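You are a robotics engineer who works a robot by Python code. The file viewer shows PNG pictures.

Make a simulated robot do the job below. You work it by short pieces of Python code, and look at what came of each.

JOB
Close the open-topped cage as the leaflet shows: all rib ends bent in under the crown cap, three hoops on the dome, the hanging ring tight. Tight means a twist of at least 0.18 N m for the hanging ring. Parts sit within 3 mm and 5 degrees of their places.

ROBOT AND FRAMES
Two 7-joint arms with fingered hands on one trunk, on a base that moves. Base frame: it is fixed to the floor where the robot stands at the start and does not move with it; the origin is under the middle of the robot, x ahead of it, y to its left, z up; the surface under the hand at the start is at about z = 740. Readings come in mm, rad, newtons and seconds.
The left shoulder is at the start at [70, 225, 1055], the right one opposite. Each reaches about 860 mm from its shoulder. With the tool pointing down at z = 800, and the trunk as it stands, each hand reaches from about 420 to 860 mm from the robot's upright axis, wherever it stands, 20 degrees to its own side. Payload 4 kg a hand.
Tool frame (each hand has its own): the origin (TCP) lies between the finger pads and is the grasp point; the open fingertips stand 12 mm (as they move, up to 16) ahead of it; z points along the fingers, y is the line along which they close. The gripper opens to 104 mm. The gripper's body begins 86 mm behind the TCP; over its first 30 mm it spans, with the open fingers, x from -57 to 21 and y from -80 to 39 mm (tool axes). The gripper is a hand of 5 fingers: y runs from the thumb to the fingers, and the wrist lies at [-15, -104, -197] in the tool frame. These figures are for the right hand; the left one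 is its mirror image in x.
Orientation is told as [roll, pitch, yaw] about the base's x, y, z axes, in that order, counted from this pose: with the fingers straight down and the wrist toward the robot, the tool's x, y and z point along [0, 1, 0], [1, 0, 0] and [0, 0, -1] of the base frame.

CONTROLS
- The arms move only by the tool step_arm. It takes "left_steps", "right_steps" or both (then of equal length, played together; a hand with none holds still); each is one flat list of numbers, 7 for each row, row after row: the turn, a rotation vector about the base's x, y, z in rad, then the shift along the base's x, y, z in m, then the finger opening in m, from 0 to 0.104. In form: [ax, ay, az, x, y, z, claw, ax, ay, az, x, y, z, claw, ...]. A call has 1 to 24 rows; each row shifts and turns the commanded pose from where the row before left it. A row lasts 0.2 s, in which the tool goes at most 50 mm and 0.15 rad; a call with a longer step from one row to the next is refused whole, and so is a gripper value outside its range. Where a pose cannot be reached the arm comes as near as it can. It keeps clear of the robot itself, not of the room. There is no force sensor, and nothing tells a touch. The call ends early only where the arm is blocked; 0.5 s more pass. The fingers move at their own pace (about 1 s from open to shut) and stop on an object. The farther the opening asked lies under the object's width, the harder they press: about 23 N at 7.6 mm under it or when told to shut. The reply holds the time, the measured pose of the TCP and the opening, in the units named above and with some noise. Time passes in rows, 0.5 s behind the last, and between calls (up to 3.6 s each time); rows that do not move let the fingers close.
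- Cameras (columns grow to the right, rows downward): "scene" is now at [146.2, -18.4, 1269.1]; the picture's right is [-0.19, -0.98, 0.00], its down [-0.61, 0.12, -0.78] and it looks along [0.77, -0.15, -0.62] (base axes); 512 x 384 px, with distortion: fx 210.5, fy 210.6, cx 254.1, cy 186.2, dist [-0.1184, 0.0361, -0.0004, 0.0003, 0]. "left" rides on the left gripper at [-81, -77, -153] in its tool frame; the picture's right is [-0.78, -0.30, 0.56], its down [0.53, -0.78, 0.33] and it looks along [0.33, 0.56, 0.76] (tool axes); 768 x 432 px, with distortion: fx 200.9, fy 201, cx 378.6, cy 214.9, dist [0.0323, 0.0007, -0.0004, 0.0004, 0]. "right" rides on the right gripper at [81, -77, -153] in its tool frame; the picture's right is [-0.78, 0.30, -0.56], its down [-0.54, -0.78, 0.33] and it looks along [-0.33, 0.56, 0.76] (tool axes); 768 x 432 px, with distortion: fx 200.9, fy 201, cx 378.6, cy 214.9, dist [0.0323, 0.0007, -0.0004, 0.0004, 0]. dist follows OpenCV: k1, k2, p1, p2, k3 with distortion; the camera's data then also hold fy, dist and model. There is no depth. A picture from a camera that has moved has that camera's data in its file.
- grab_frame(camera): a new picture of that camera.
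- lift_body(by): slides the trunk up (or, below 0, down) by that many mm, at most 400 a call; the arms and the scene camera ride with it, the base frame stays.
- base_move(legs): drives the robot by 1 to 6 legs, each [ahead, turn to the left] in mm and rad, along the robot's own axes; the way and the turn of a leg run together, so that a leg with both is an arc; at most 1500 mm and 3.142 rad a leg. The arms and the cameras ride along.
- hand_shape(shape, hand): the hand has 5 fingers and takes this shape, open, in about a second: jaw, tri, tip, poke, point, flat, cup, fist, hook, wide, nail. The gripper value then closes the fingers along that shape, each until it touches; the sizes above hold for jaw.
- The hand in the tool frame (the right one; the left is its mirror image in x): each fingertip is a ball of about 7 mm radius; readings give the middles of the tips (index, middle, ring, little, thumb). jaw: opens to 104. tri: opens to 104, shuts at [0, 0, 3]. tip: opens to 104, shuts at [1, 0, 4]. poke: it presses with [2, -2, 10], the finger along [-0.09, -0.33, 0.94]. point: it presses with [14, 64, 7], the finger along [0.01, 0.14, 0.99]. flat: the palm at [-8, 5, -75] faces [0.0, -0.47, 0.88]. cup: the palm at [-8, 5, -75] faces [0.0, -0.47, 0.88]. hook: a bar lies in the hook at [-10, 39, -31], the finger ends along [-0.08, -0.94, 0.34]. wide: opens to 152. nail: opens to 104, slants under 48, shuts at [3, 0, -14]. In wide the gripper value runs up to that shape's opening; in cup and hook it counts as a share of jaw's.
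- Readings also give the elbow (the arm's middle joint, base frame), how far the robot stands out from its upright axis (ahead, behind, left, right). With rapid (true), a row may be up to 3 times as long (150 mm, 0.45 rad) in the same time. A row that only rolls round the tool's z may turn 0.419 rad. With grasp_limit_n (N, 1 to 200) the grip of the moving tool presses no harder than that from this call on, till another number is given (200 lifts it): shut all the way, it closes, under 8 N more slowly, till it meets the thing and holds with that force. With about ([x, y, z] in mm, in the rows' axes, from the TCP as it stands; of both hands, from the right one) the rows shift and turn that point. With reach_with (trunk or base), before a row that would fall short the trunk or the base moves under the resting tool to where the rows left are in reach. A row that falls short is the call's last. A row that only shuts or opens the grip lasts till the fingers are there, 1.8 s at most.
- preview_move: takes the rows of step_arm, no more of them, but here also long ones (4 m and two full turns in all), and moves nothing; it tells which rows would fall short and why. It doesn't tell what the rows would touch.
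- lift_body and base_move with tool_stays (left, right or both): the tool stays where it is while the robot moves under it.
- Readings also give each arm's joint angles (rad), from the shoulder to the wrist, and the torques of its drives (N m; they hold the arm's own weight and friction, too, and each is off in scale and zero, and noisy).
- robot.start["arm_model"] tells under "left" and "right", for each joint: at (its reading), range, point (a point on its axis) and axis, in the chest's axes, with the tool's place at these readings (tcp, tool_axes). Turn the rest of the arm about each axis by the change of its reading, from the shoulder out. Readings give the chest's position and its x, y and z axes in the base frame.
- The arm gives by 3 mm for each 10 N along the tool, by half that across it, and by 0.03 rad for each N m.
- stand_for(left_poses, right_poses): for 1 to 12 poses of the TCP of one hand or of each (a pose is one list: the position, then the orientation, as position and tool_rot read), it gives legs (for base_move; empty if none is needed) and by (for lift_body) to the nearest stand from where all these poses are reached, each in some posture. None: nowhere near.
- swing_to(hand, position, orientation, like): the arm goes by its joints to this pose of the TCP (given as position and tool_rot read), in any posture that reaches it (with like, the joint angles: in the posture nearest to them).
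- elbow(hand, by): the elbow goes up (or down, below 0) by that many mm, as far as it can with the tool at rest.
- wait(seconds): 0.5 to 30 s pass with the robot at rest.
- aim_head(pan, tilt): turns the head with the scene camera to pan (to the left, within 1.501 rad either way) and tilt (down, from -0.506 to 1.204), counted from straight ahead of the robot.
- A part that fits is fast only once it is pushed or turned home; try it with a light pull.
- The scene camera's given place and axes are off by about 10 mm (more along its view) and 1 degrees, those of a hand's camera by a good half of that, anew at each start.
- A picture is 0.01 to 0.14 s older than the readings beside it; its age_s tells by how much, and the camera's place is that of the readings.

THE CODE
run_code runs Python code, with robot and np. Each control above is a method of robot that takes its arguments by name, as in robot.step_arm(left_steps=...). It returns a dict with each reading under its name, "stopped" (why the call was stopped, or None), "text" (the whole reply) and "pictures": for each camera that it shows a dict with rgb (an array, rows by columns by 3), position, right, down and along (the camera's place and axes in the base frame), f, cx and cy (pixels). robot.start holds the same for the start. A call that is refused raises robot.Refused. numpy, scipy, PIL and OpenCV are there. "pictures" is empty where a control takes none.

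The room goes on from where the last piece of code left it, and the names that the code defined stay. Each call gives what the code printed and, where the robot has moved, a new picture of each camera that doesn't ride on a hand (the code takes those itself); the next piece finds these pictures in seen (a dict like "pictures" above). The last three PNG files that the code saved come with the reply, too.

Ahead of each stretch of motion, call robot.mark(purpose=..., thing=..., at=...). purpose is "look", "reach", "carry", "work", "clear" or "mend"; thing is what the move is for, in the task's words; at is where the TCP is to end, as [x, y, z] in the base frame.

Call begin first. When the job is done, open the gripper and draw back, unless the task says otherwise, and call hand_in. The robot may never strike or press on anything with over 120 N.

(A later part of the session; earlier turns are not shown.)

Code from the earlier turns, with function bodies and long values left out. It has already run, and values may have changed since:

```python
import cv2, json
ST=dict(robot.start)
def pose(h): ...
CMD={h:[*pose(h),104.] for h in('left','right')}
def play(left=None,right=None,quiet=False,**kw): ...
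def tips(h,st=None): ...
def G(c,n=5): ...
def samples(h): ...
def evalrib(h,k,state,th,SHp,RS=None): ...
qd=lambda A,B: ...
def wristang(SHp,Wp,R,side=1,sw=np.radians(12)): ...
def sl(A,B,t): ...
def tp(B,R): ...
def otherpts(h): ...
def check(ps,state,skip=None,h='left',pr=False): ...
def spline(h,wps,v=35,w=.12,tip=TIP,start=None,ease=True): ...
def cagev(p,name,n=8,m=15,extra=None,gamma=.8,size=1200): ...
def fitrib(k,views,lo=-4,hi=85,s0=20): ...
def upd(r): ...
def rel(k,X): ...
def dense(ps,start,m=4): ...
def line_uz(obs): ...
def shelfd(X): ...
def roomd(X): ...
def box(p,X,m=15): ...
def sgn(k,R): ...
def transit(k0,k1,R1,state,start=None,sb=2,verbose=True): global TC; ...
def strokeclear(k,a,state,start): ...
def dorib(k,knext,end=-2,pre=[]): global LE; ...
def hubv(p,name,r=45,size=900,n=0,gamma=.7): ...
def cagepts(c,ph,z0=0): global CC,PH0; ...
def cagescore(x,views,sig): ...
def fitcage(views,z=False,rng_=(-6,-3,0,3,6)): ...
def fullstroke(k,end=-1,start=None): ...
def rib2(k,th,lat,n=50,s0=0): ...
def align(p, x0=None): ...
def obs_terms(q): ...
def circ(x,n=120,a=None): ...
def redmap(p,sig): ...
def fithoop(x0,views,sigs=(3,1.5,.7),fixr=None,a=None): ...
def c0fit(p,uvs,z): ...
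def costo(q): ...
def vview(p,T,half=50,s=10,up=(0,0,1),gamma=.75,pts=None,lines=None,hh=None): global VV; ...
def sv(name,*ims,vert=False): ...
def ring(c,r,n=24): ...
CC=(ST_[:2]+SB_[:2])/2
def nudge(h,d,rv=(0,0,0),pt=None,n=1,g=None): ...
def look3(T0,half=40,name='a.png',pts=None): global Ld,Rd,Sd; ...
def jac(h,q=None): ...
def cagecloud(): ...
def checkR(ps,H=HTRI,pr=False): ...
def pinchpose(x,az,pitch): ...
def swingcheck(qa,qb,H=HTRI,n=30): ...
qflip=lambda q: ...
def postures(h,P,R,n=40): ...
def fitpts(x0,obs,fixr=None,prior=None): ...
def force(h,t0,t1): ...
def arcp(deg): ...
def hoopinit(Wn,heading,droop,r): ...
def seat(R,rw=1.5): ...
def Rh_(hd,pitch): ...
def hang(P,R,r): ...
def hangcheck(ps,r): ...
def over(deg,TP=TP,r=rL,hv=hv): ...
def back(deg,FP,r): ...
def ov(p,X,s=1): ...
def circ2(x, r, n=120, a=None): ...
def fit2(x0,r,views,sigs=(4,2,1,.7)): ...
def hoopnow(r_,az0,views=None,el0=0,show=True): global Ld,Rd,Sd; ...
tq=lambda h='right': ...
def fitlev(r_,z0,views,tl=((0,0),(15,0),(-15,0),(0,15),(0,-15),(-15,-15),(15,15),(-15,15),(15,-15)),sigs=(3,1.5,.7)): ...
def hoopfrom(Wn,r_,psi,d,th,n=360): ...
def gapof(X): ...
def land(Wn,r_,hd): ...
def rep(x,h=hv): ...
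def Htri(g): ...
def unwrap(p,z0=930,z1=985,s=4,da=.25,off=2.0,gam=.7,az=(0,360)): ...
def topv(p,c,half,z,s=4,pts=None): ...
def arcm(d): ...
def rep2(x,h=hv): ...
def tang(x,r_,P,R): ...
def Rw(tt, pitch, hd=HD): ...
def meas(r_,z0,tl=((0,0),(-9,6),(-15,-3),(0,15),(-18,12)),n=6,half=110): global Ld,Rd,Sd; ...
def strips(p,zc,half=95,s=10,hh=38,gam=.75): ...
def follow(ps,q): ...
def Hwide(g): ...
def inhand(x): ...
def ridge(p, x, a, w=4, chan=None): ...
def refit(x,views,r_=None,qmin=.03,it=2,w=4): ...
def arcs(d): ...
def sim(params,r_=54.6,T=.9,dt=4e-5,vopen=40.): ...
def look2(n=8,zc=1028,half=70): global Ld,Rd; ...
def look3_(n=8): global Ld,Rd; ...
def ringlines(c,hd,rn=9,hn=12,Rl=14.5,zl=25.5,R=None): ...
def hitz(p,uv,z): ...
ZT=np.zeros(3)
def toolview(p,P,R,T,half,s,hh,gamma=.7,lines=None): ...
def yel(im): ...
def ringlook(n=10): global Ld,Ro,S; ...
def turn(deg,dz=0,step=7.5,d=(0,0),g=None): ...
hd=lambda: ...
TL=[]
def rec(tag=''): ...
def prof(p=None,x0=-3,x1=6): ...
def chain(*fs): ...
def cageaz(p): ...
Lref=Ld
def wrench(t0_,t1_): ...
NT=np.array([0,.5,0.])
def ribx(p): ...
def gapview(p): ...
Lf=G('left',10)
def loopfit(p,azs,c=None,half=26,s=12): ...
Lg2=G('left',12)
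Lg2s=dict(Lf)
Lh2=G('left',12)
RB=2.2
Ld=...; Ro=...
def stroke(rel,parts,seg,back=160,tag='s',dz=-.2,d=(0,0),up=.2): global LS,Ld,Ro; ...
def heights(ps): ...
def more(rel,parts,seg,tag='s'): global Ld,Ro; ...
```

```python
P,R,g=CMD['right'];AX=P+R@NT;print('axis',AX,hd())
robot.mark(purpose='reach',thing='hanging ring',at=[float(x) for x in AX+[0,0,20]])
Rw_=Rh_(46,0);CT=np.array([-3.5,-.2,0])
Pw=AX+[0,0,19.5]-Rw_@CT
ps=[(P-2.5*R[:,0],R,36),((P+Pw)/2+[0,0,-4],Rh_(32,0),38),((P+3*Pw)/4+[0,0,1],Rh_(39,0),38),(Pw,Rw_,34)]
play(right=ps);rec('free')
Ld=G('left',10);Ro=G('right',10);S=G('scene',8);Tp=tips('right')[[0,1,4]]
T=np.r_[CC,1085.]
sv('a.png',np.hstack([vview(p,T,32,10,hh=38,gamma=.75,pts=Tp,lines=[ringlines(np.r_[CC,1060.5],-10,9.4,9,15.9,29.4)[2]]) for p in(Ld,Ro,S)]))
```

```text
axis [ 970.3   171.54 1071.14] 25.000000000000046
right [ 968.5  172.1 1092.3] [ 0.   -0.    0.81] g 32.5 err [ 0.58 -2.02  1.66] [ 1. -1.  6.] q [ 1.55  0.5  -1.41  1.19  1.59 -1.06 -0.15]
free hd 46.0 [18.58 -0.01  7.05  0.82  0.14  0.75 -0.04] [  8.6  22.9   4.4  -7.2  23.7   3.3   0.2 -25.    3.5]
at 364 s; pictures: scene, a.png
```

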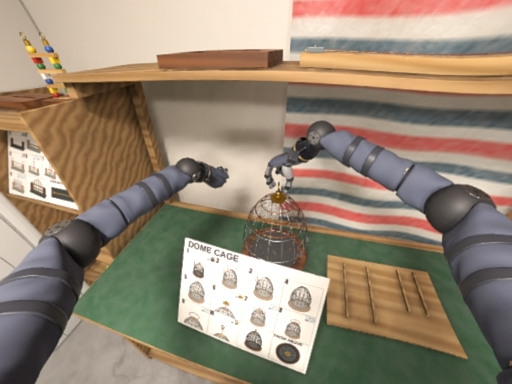

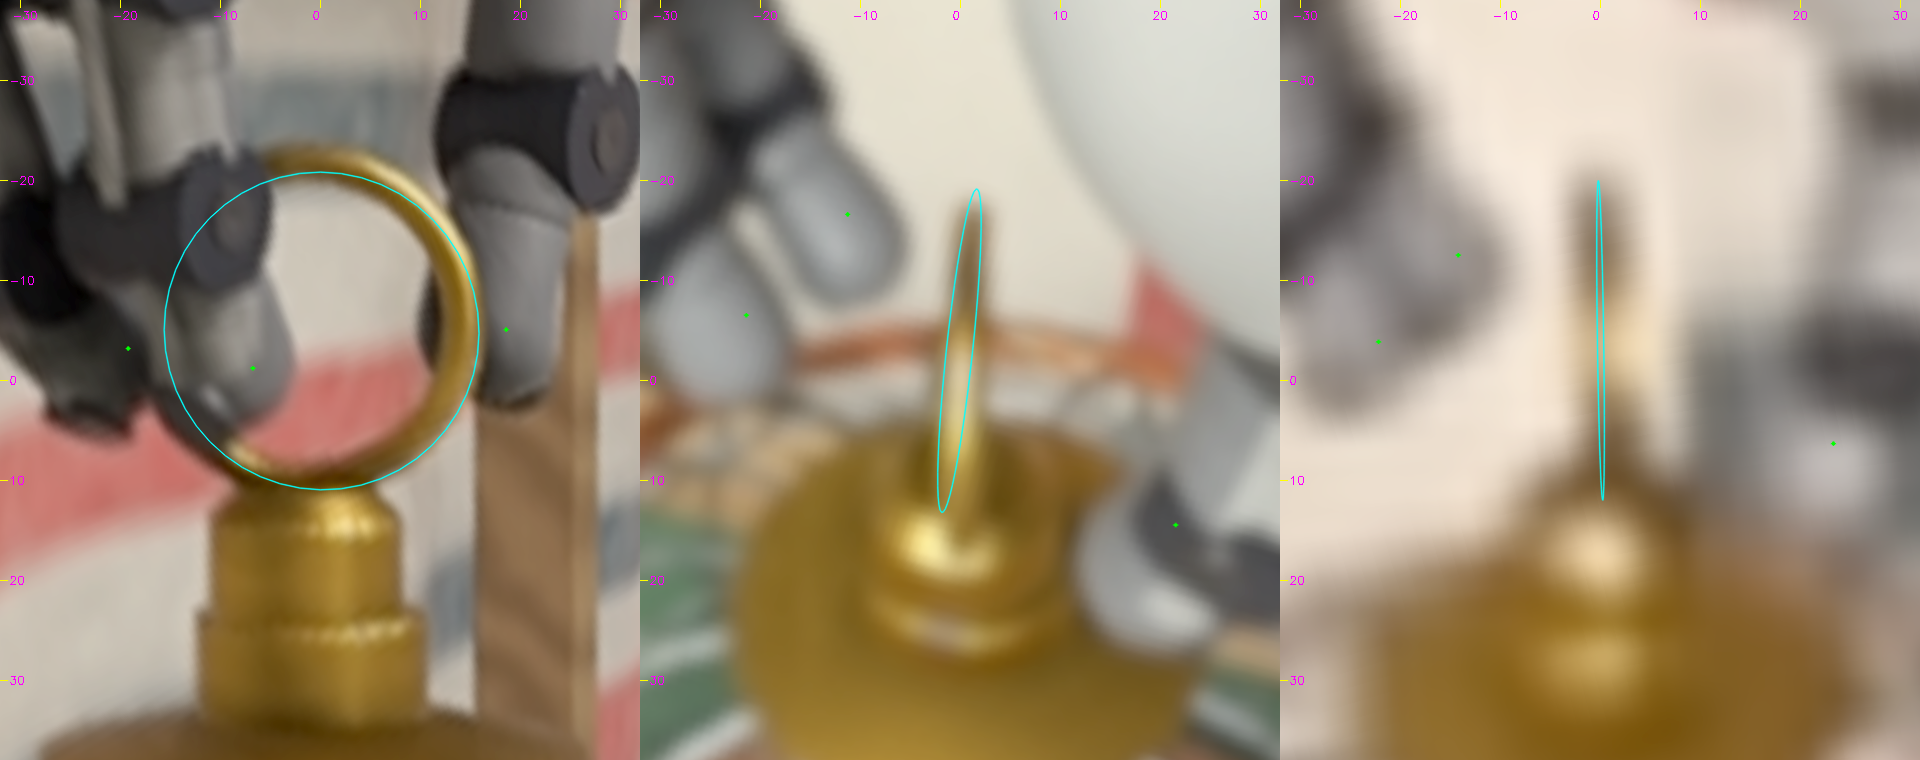

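```python
NT=CT.copy();nv=np.array([np.cos(np.radians(81.5)),np.sin(np.radians(81.5)),0])
robot.mark(purpose='work',thing='hanging ring',at=[float(x) for x in CMD['right'][0]])
tb0=tq()
ps=chain(lambda:nudge('right',2.5*nv,g=18),lambda:turn(-24,0,step=4))
play(right=ps);rec('w')
def wlook(az):
    global Ld,Ro,S
    Ld=G('left',8);Ro=G('right',8);S=G('scene',6);Tp=tips('right')[[0,1,4]];T=np.r_[CC,1085.]
    sv('a.png',np.hstack([vview(p,T,32,10,hh=38,gamma=.75,pts=Tp,lines=[ringlines(np.r_[CC,1061.],az,9.4,9,15.9,29.4)[2]]) for p in(Ld,Ro,S)]));print('rib',ribx(Ld))
wlook(-23.5)
```

```text
right [ 971.6  175.4 1092.9] [ 0.01 -0.    0.4 ] g 18.6 err [ 2.06 -1.94  2.26] [ 6. -1. 11.] q [ 1.59  0.5  -1.51  1.34  1.29 -1.06  0.49]
w hd 22.0 [17.83  0.04  7.91  0.17 -0.24  0.52  0.1 ] [  8.1  13.3   3.5  -8.7  18.7   4.7  -4.2 -13.2   1.9]
rib 2.4573822423542646
at 366 s; pictures: scene, a.png
```

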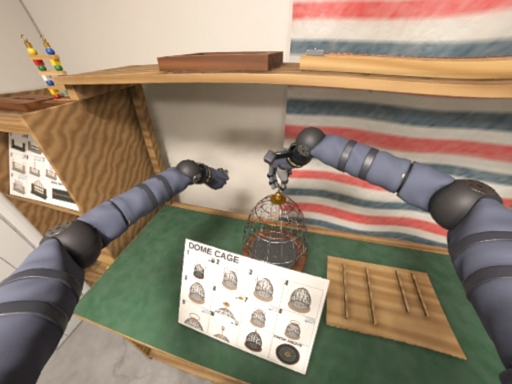

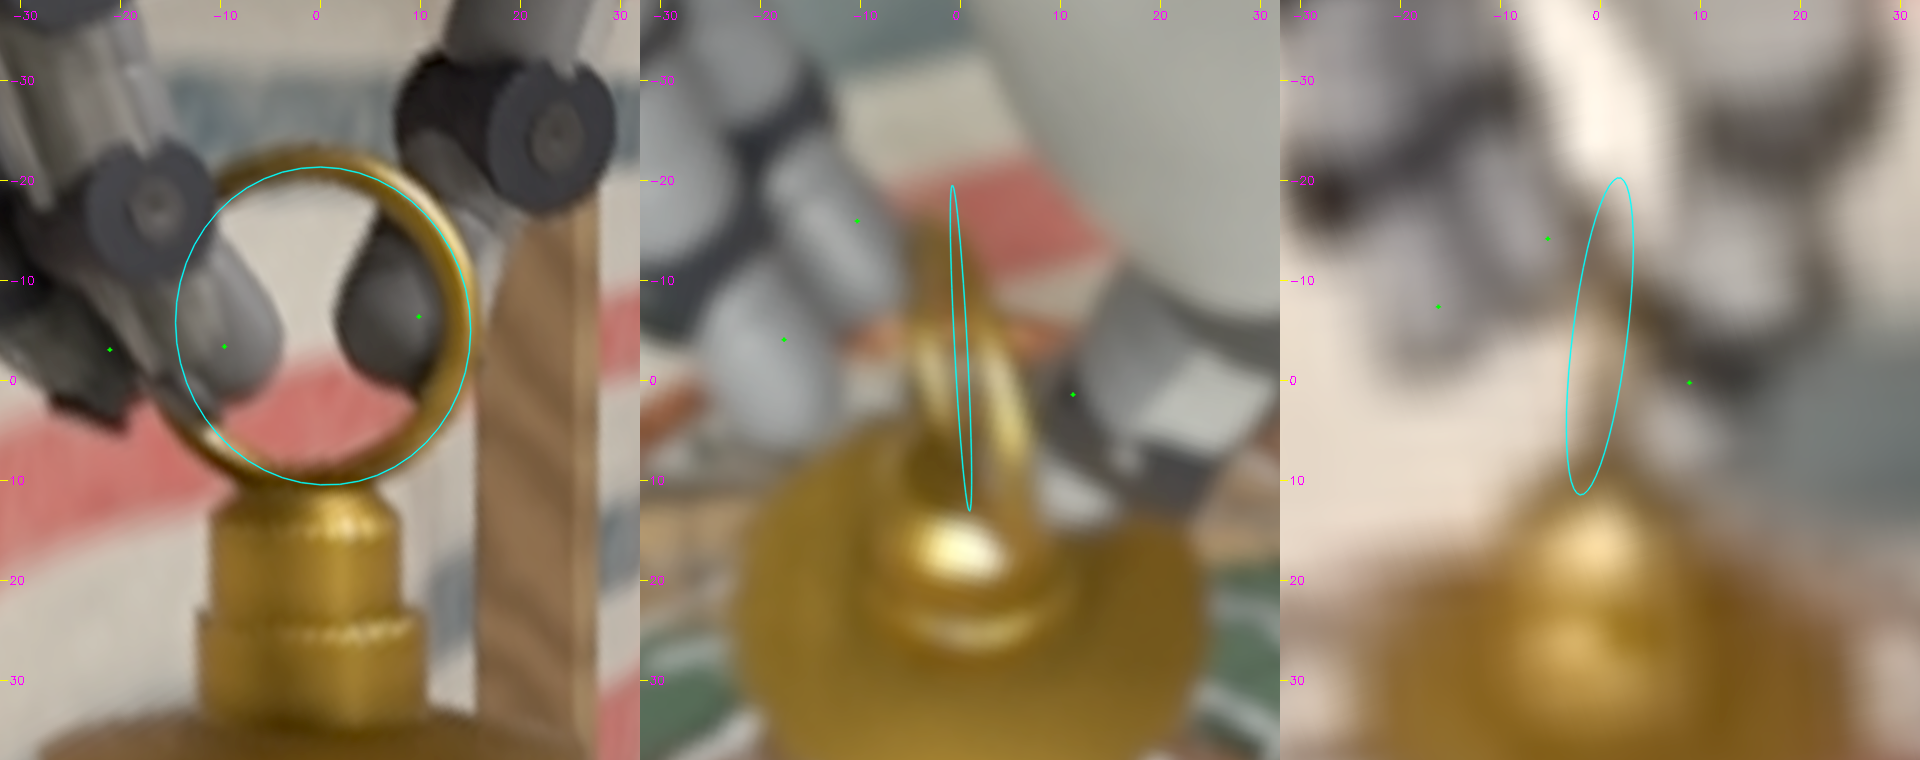

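```python
P,R,g=CMD['right'];AX=np.array([970.6,172.2,(P+R@NT)[2]]);print(P+R@NT)
CJ=np.array([-13.,0,0]);RJ=Rh_(81,0);PJ=AX+[0,0,1.0]-RJ@CJ
robot.mark(purpose='reach',thing='hanging ring',at=[float(x) for x in PJ])
ps=[(P,Rh_(29,0),36)];ps+=spline('right',[(PJ+[0,0,15],RJ,44)],v=30,w=.14,tip=ZT,start=ps[-1])
play(right=ps)
upd(robot.hand_shape(shape='jaw',hand='right'));CMD['right'][2]=104
play(right=[(PJ+[0,0,10],RJ,70),(PJ+[0,0,5],RJ,45),(PJ+[0,0,1],RJ,28),(PJ,RJ,24)]);rec('free');NT=CJ.copy()
print(np.array(ST['right_fingertips']))
def wlook(az):
    global Ld,Ro,S
    Ld=G('left',8);Ro=G('right',8);S=G('scene',6);Tp=tips('right');T=np.r_[CC,1088.]
    sv('a.png',np.hstack([vview(p,T,36,9,hh=42,gamma=.75,pts=Tp,lines=[ringlines(np.r_[CC,1061.],az,9.4,9,15.9,29.4)[2]]) for p in(Ld,Ro,S)]));print('rib',ribx(Ld))
wlook(-10)
```

```text
[ 970.67  174.02 1090.64]
right [ 958.2  173.8 1108.9] [-0.   -0.01  1.42] g 43.0 err [ 0.44 -0.43  2.26] [ 9. -3.  9.] q [ 1.53  0.35 -1.25  0.83  1.87 -1.4  -0.98]
right [ 957.7  172.  1094.8] [-0.   -0.01  1.42] g 24.9 err [-0.06 -2.23  3.16] [ 5. -4.  8.] q [ 1.51  0.36 -1.27  0.85  1.88 -1.36 -0.99]
free hd 81.0 [19.26  0.16  5.56  1.89  0.67  0.41 -0.07] [  6.3  18.5   3.6 -11.1  19.3   4.2   0.3 -19.1   2.8]
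[[  6.3  18.5   3.6]
 [-11.1  19.3   4.2]
 [-27.6  20.   -0.3]
 [-43.1  22.4 -11.9]
 [  0.3 -19.1   2.8]]
rib 2.3318239142006862
at 371 s; pictures: scene, a.png
```

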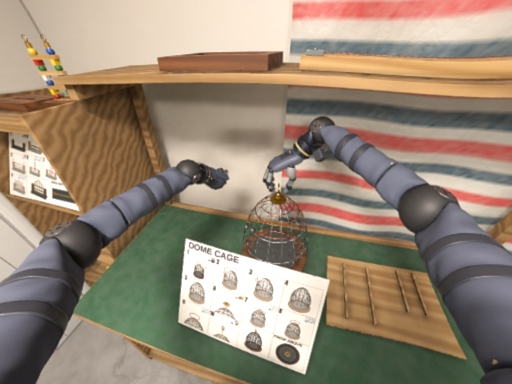

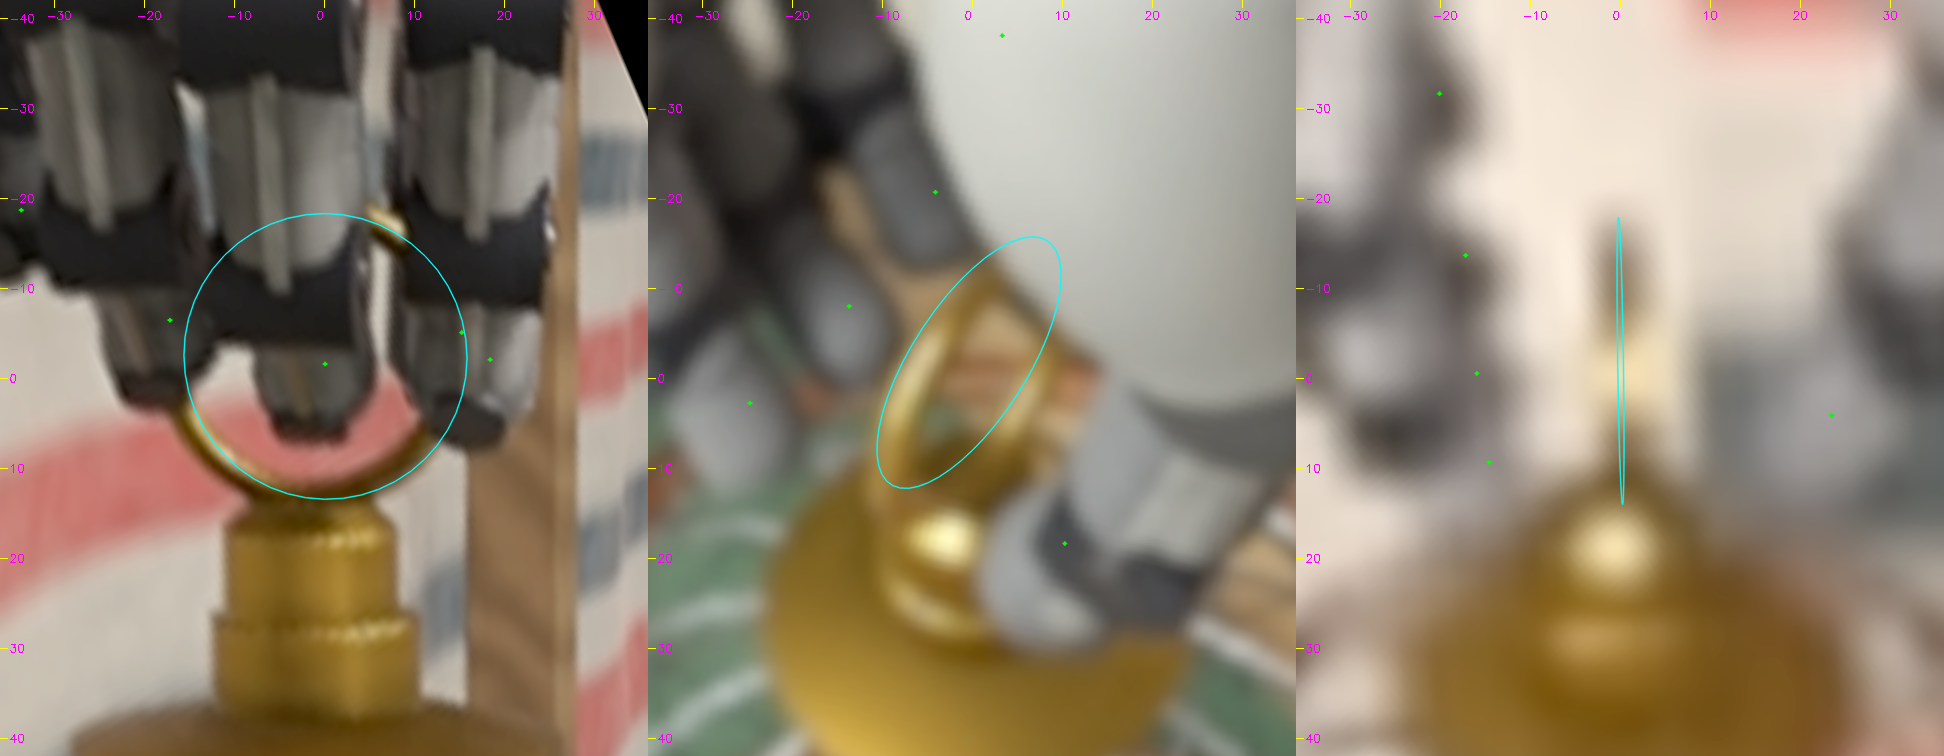

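```python
robot.mark(purpose='work',thing='hanging ring',at=[float(x) for x in CMD['right'][0]])
tb0=tq();nv=CMD['right'][1][:,1]
ps=chain(lambda:nudge('right',2.6*nv+[0,0,-.5],g=14),lambda:nudge('right',[0,0,0],g=0),lambda:turn(-15,0,step=3))
play(right=ps,grasp_limit_n=200);rec('j');print(np.array(ST['right_fingertips']));print(wrench(tb0,tq()))
wlook(-24)
```

```text
right [ 957.2  177.6 1092.6] [0.   0.   1.17] g 0.0 err [-1.93 -2.46  1.46] [-3.  3. 19.] q [ 1.5   0.43 -1.31  1.04  1.77 -1.21 -0.64]
j hd 66.0 [20.33  0.08  7.87  1.24  0.16  1.85  0.21] [  6.1  -7.3  -0.9 -10.5   1.6   2.4  -1.6  -3.8   1.3]
[[  6.1  -7.3  -0.9]
 [-10.5   1.6   2.4]
 [-27.9   8.2   2.6]
 [-42.   -0.1 -12.1]
 [ -1.6  -3.8   1.3]]
[-2.94 -1.61 -2.17  0.1   0.53  0.77]
rib -0.11430482880558118
at 374 s; pictures: scene, a.png
```

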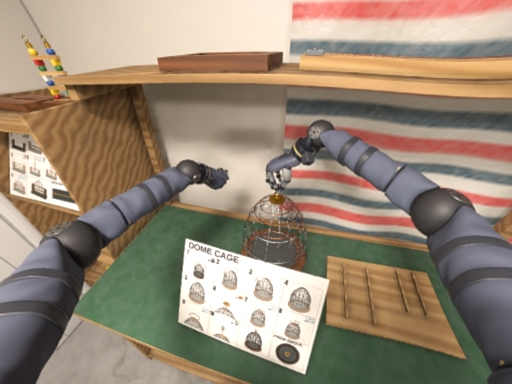

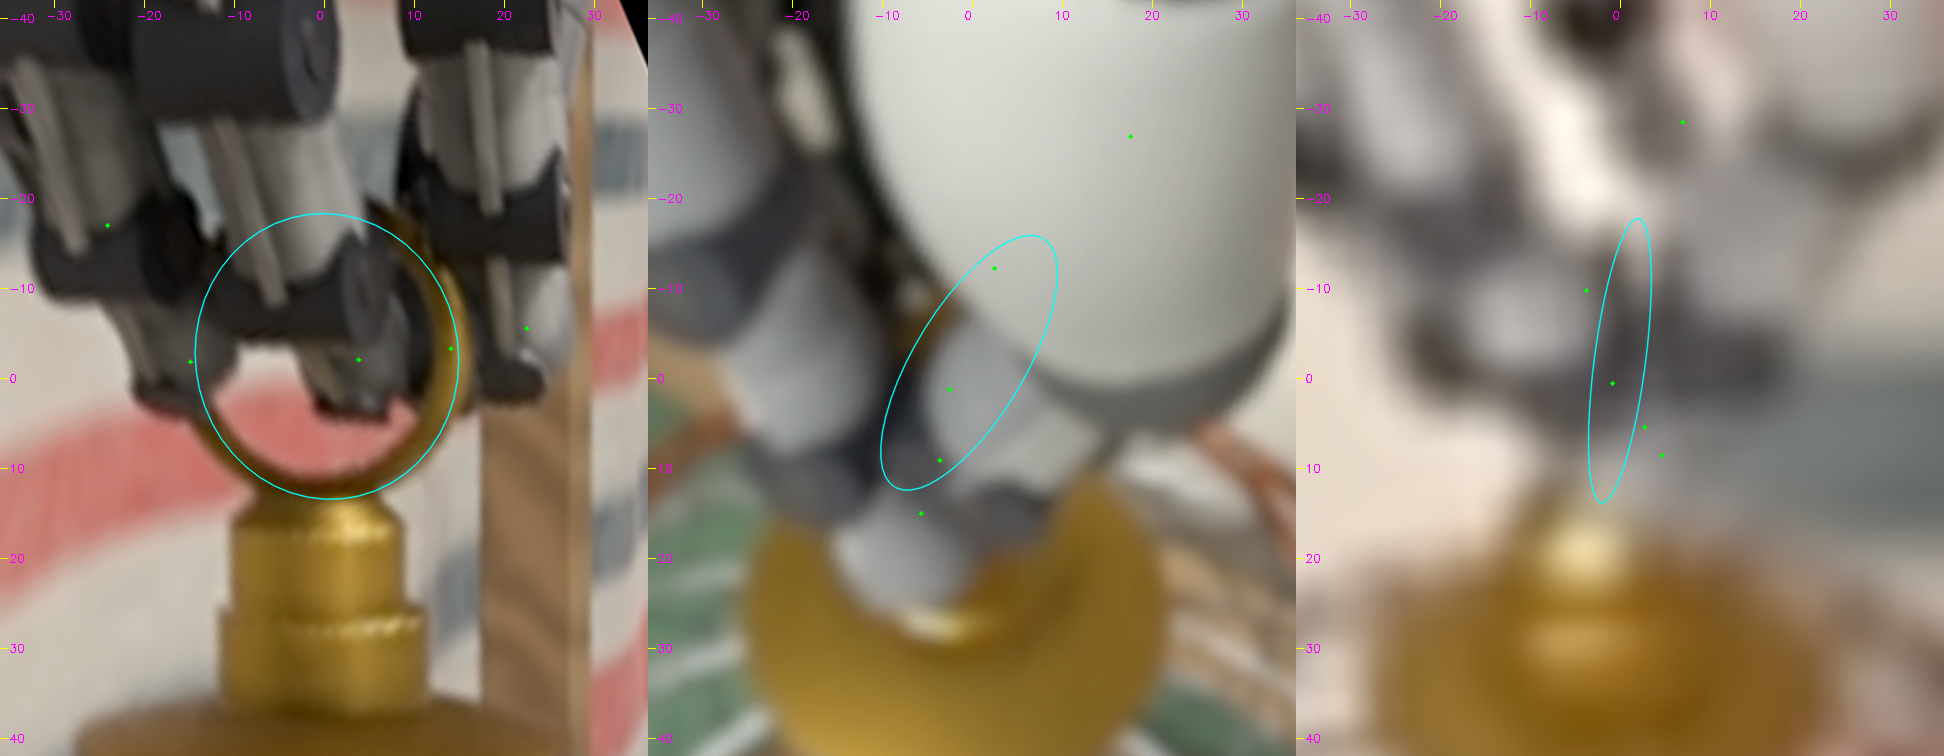

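```python
Ld=G('left',10);S=G('scene',10)
q=dict(Lf);q['rgb']=Ld['rgb']
sv('a.png',np.vstack([vview(p,[*CC,1000],110,6,hh=60) for p in(Lg2s,q)]))
print(Ld['rgb'].shape)
sv('b.png',np.vstack([cv2.resize(p['rgb'][0:220,0:360],None,fx=3.5,fy=3.5,interpolation=cv2.INTER_CUBIC) for p in(Lg2,Ld)]))
d=np.abs(Lg2['rgb'].astype(int)-Ld['rgb']).astype(np.uint8)
an=np.dstack([Lg2['rgb'].mean(2),Ld['rgb'].mean(2),Ld['rgb'].mean(2)]).astype(np.uint8)
sv('c.png',cv2.resize(an[0:220,0:400],None,fx=4,fy=4,interpolation=cv2.INTER_CUBIC))
```

```text
(432, 768, 3)
at 374 s; pictures: a.png, b.png, c.png
```

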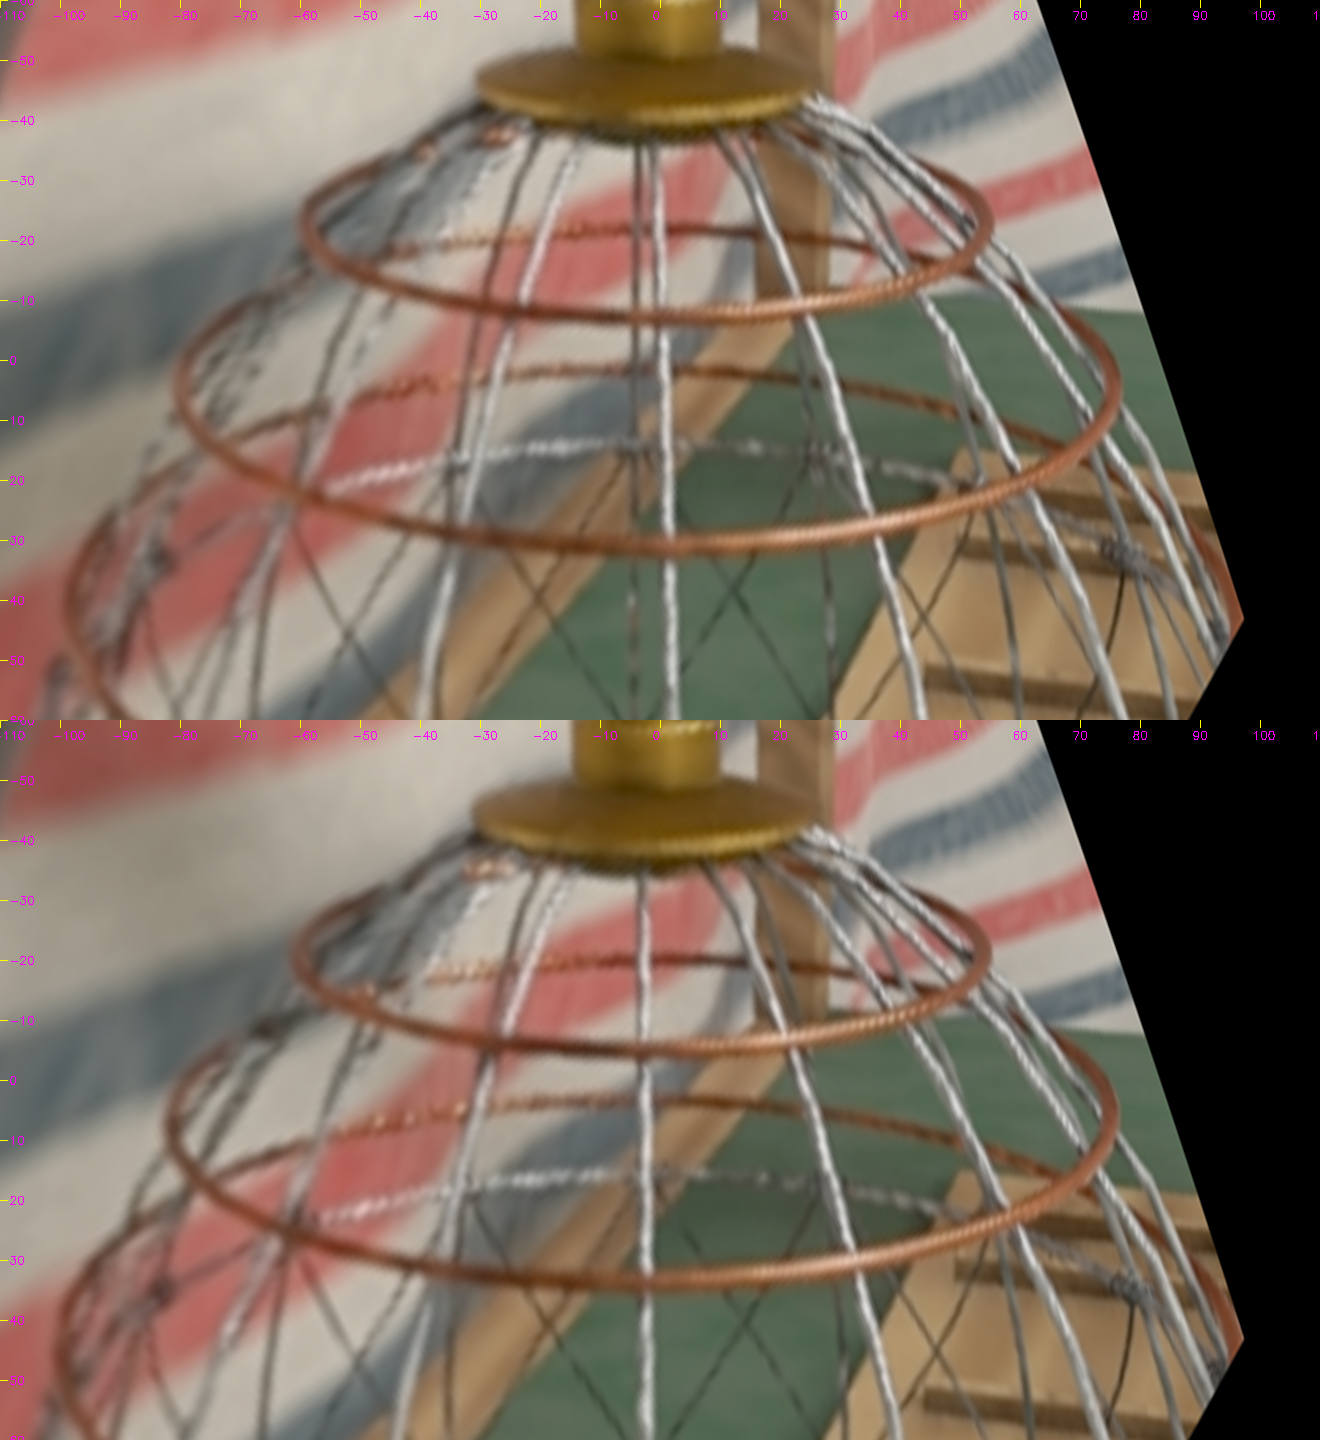

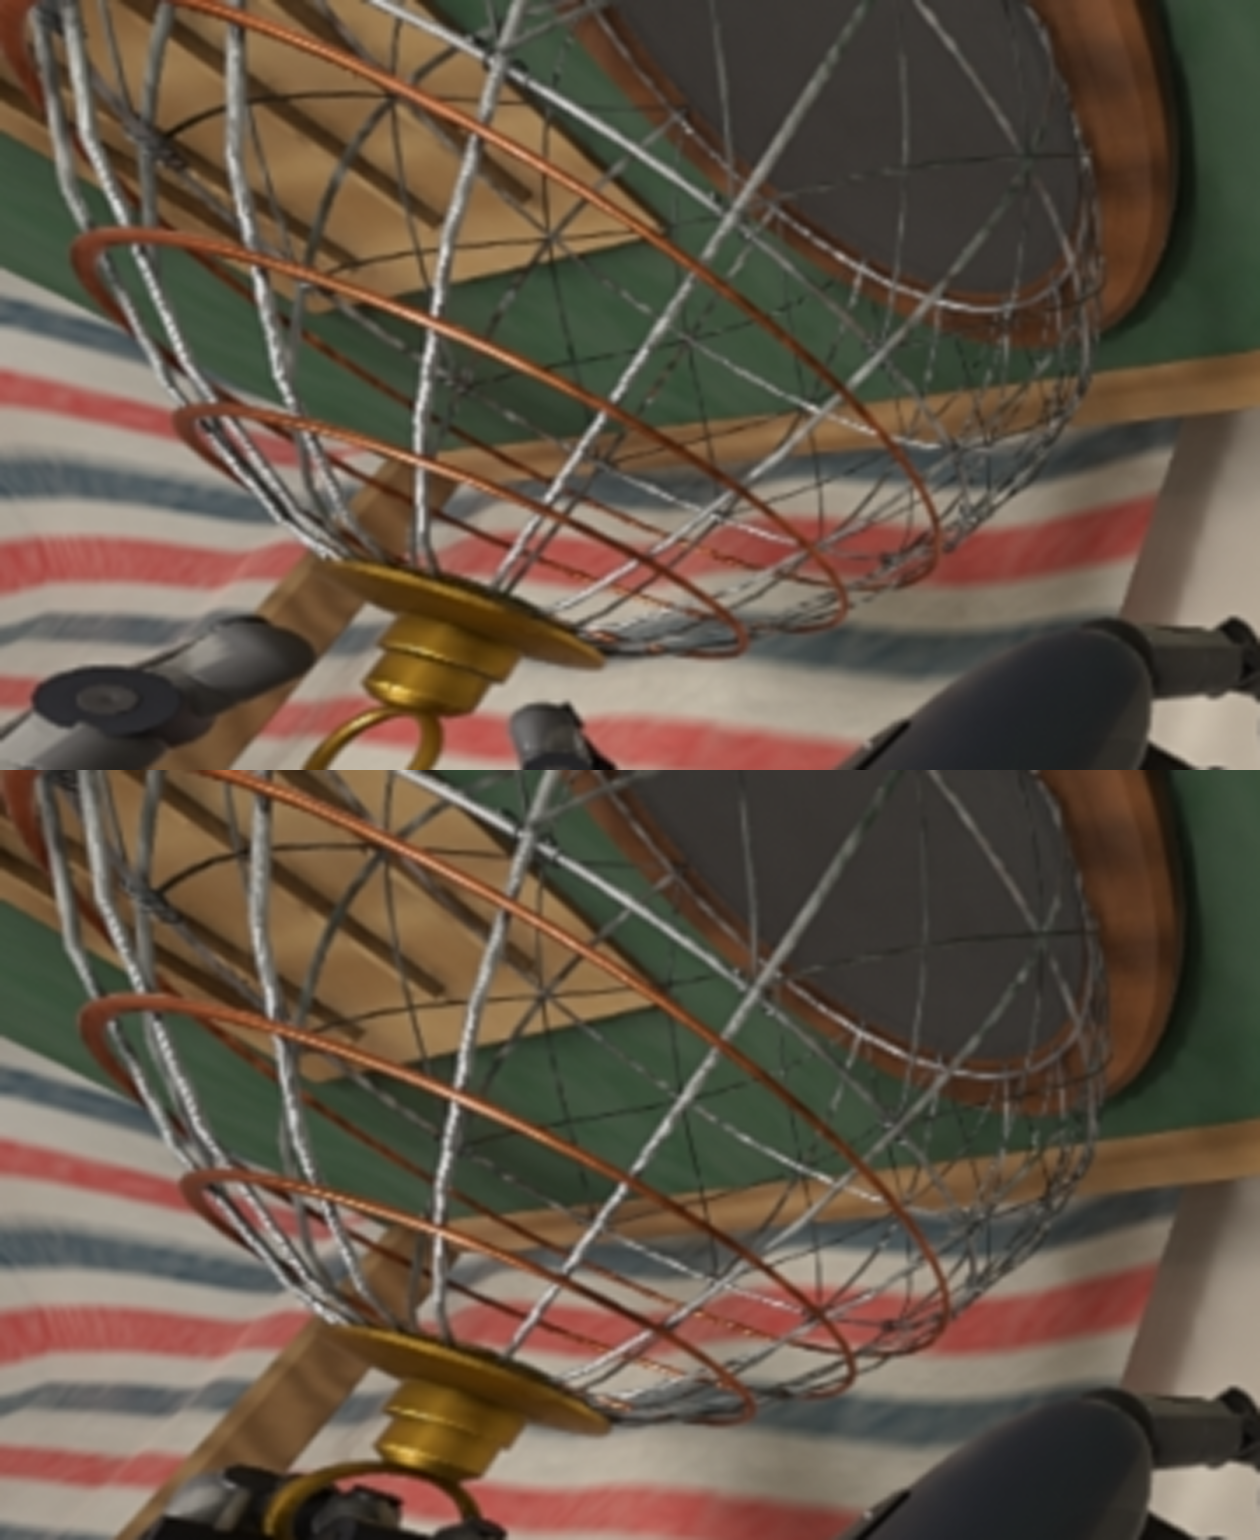

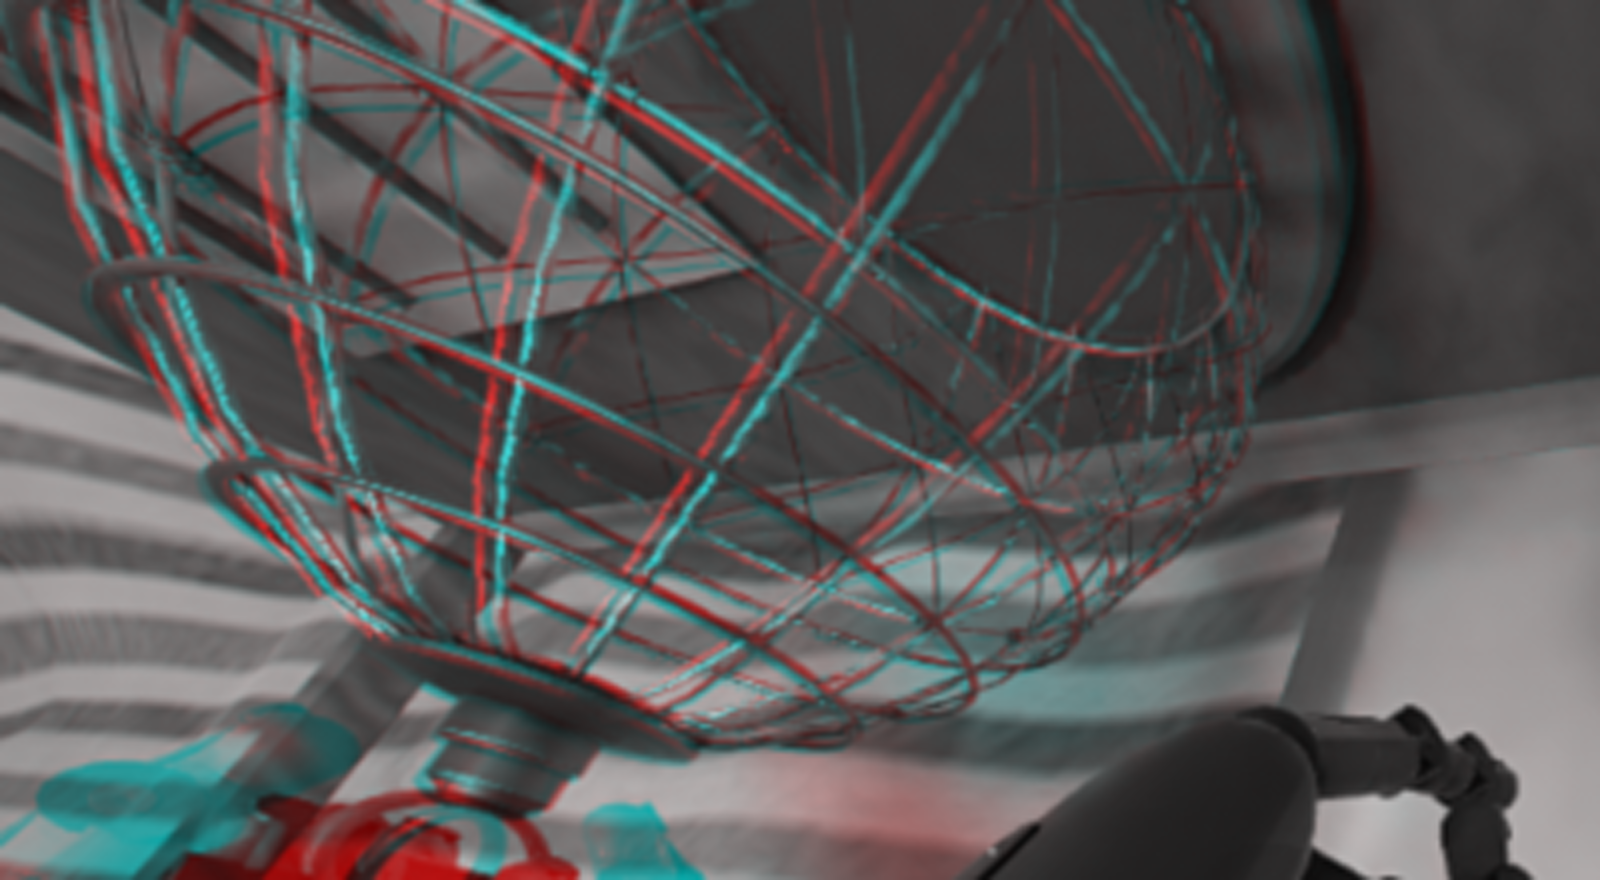

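```python
L_b=Ld
play(right=turn(-8,0,step=2.7,d=(-1,-.8)));rec('j');print(np.array(ST['right_fingertips']))
def w4(t0_,t1_,off):
    J=jac('right');R=pose('right')[1];r=R@np.array(off)/1000
    A=np.c_[np.array([J.T@np.r_[f,np.cross(r,f)] for f in np.eye(3)]).T,J.T@np.array([0,0,0,0,0,1.])]
    W=np.diag(1/np.array([.6,.5,.35,.35,.15,.15,.05]));return -np.linalg.lstsq(W@A,W@(np.array(t1_)-np.array(t0_)),rcond=None)[0]
for a in TL:
    if abs(a[0]-hd())<9 and a[3] not in('j',): print(a[3],round(a[0]),w4(a[1],tq(),[-13,0,3]))
wlook(-24)
q=dict(Lf);q['rgb']=Ld['rgb'];q0=dict(Lf);q0['rgb']=L_b['rgb']
sv('b.png',np.vstack([vview(p,[*CC,1000],110,6,hh=60) for p in(q0,q)]))
```

```text
right [ 956.8  179.4 1092.5] [-0.01  0.    1.03] g 0.0 err [-2.18 -1.46  1.36] [-3. -4. 16.] q [ 1.53  0.47 -1.38  1.14  1.72 -1.12 -0.44]
j hd 58.0 [19.12  1.15  7.63  0.35 -0.15  1.47  0.13] [  4.5  -7.   -0.2 -10.5   1.6   2.4  -1.6  -3.8   1.3]
[[  4.5  -7.   -0.2]
 [-10.5   1.6   2.4]
 [-26.6  11.2   2.2]
 [-42.   -0.1 -12.1]
 [ -1.6  -3.8   1.3]]
s6 50 [0.57 0.1  0.22 0.29]
s10 63 [-2.51 -0.36 -0.36  0.38]
s11 55 [-1.74 -0.65  1.17  0.26]
s12 65 [-3.4  -0.22 -0.81  0.36]
rib -0.31989791159991093
at 375 s; pictures: scene, a.png, b.png
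```

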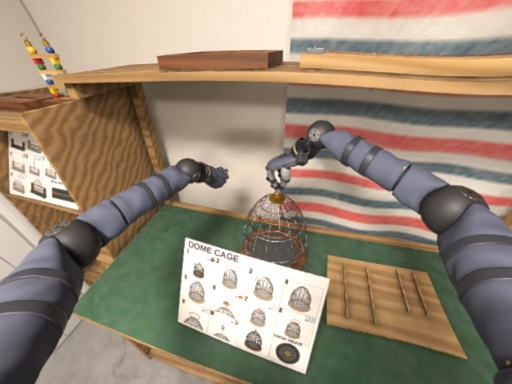

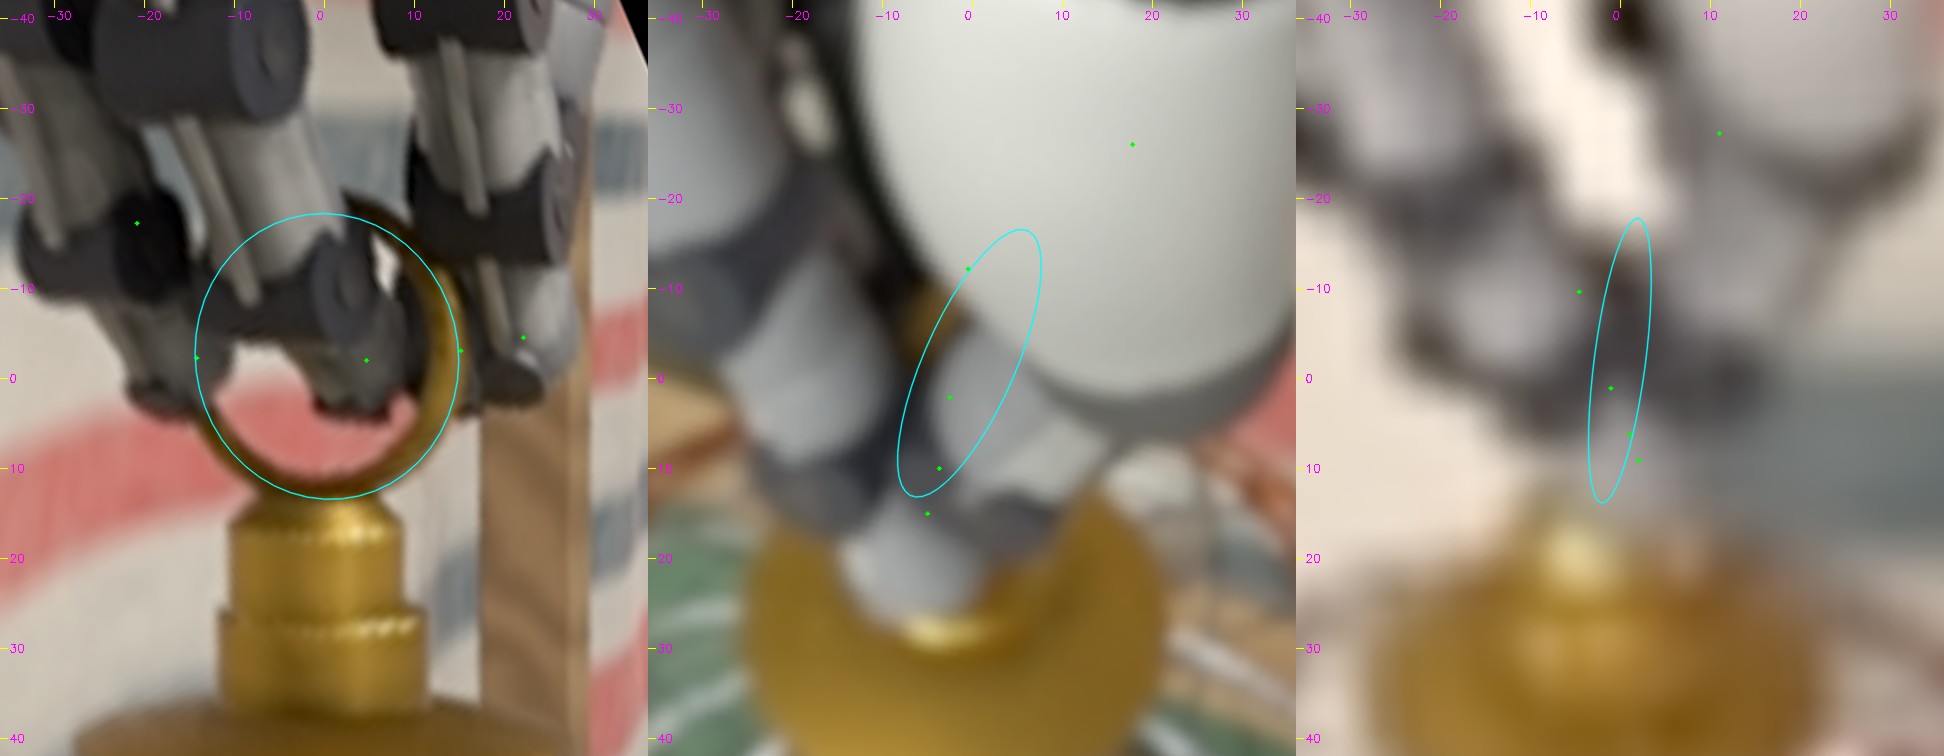

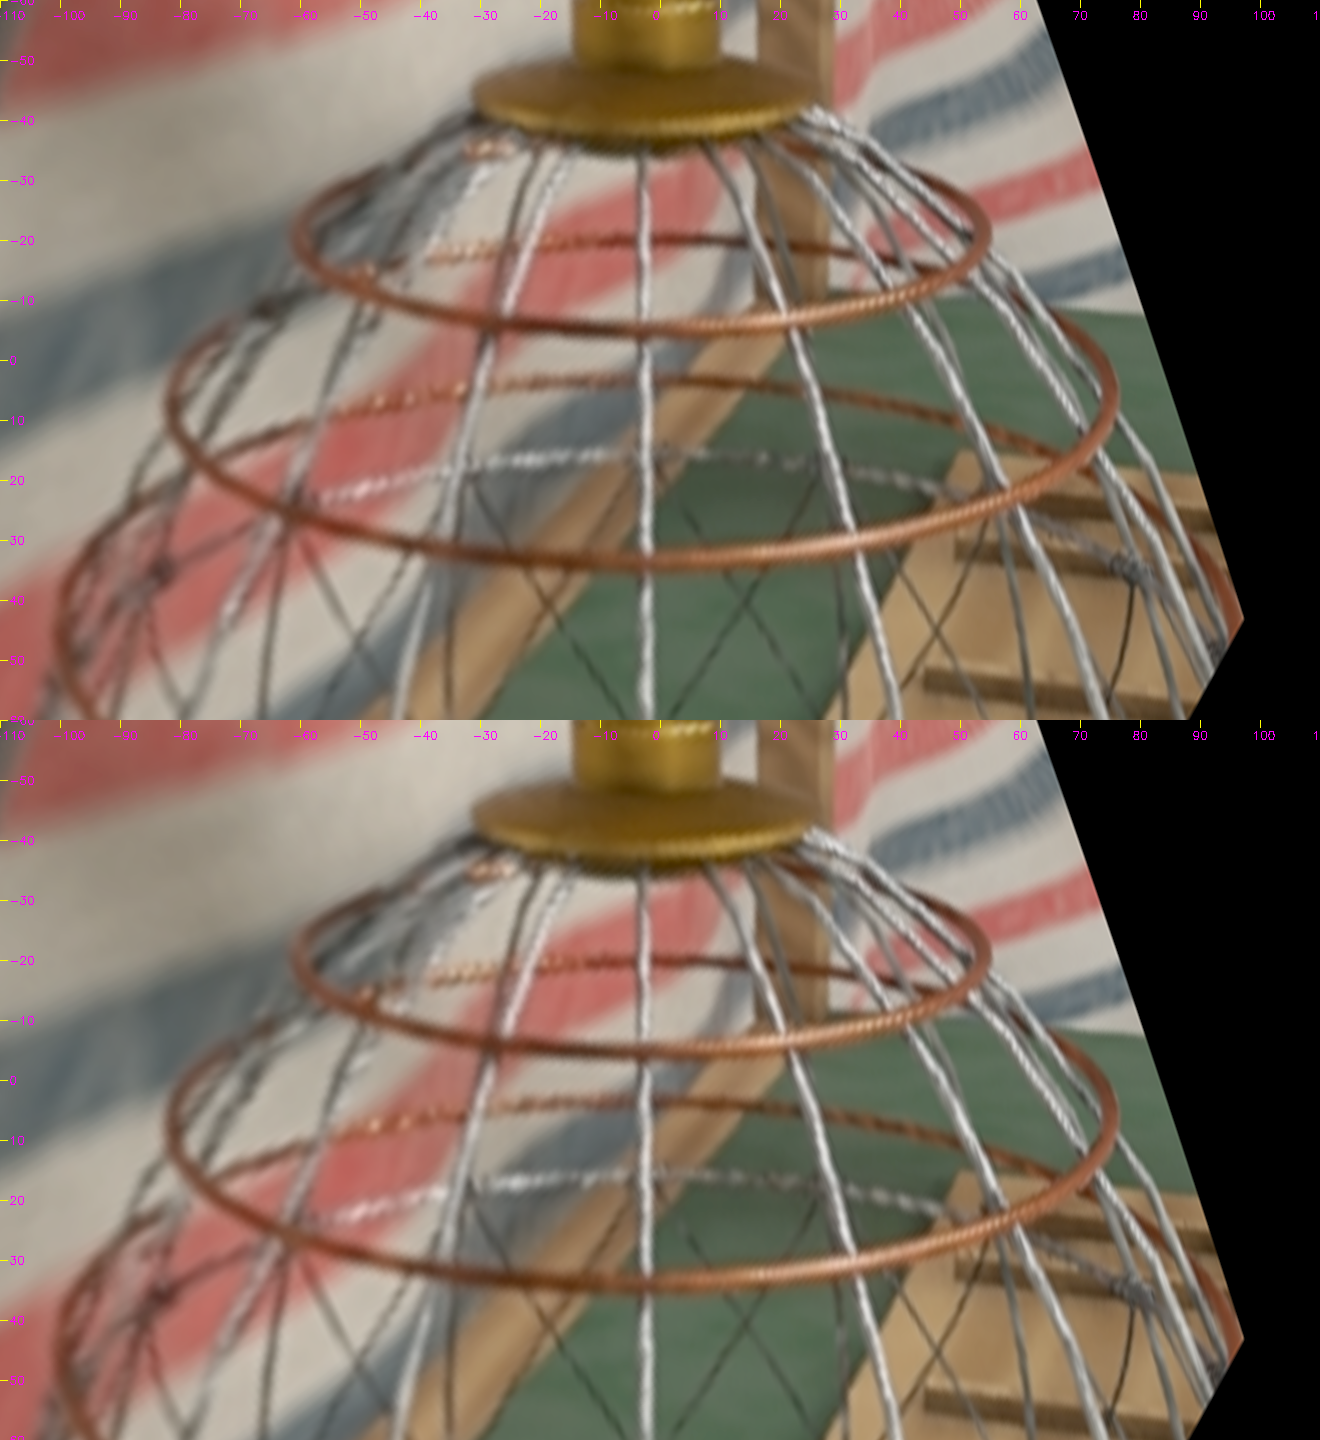

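```python
tl=[tq()];yl=[ST['right_tool_rot'][2]]
for i in range(3): upd(robot.wait(seconds=.5));tl.append(tq());yl.append(ST['right_tool_rot'][2])
L_c=G('left',8)
P,R,g=CMD['right']
robot.mark(purpose='clear',thing='hanging ring',at=[float(x) for x in P])
play(right=[(P,R,44)]);tu=[tq()];yu=[ST['right_tool_rot'][2]]
for i in range(3): upd(robot.wait(seconds=.5));tu.append(tq());yu.append(ST['right_tool_rot'][2])
print(np.array(tl),np.array(tu),yl,yu);print(w4(np.mean(tu,0),np.mean(tl,0),[-13,0,3]),wrench(np.mean(tu,0),np.mean(tl,0)))
CC0=np.array(CC);wlook(-24)
q=dict(Lf);q['rgb']=Ld['rgb'];q0=dict(Lf);q0['rgb']=L_c['rgb']
sv('b.png',np.vstack([vview(p,[*CC,1030],110,6,hh=85) for p in(q0,q)]))
```

```text
right [ 960.3  179.4 1094.4] [-0.    0.    1.02] g 43.6 err [ 1.32 -1.46  3.26] [-1. -1.  8.] q [ 1.54  0.47 -1.38  1.14  1.72 -1.12 -0.43]
[[19.12  1.15  7.63  0.35 -0.15  1.47  0.13]
 [18.89  0.84  7.89 -0.04 -0.17  1.46  0.14]
 [19.08  0.79  7.86 -0.08 -0.03  1.34  0.14]
 [18.87  0.59  7.94 -0.15 -0.12  1.39  0.13]] [[18.21  0.16  7.3   0.9   0.33  0.7   0.  ]
 [17.34  0.1   7.02  1.07  0.36  0.7   0.03]
 [17.68  0.17  7.3   1.    0.32  0.68 -0.01]
 [17.97 -0.17  7.04  1.19  0.31  0.79 -0.05]] [1.028, 1.028, 1.028, 1.028] [1.02, 1.02, 1.02, 1.02]
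[-3.12  0.21 -1.1   0.3 ] [-3.14  0.18 -1.11  0.02  0.02  0.29]
rib 19.484766717081442
at 380 s; pictures: scene, a.png
```

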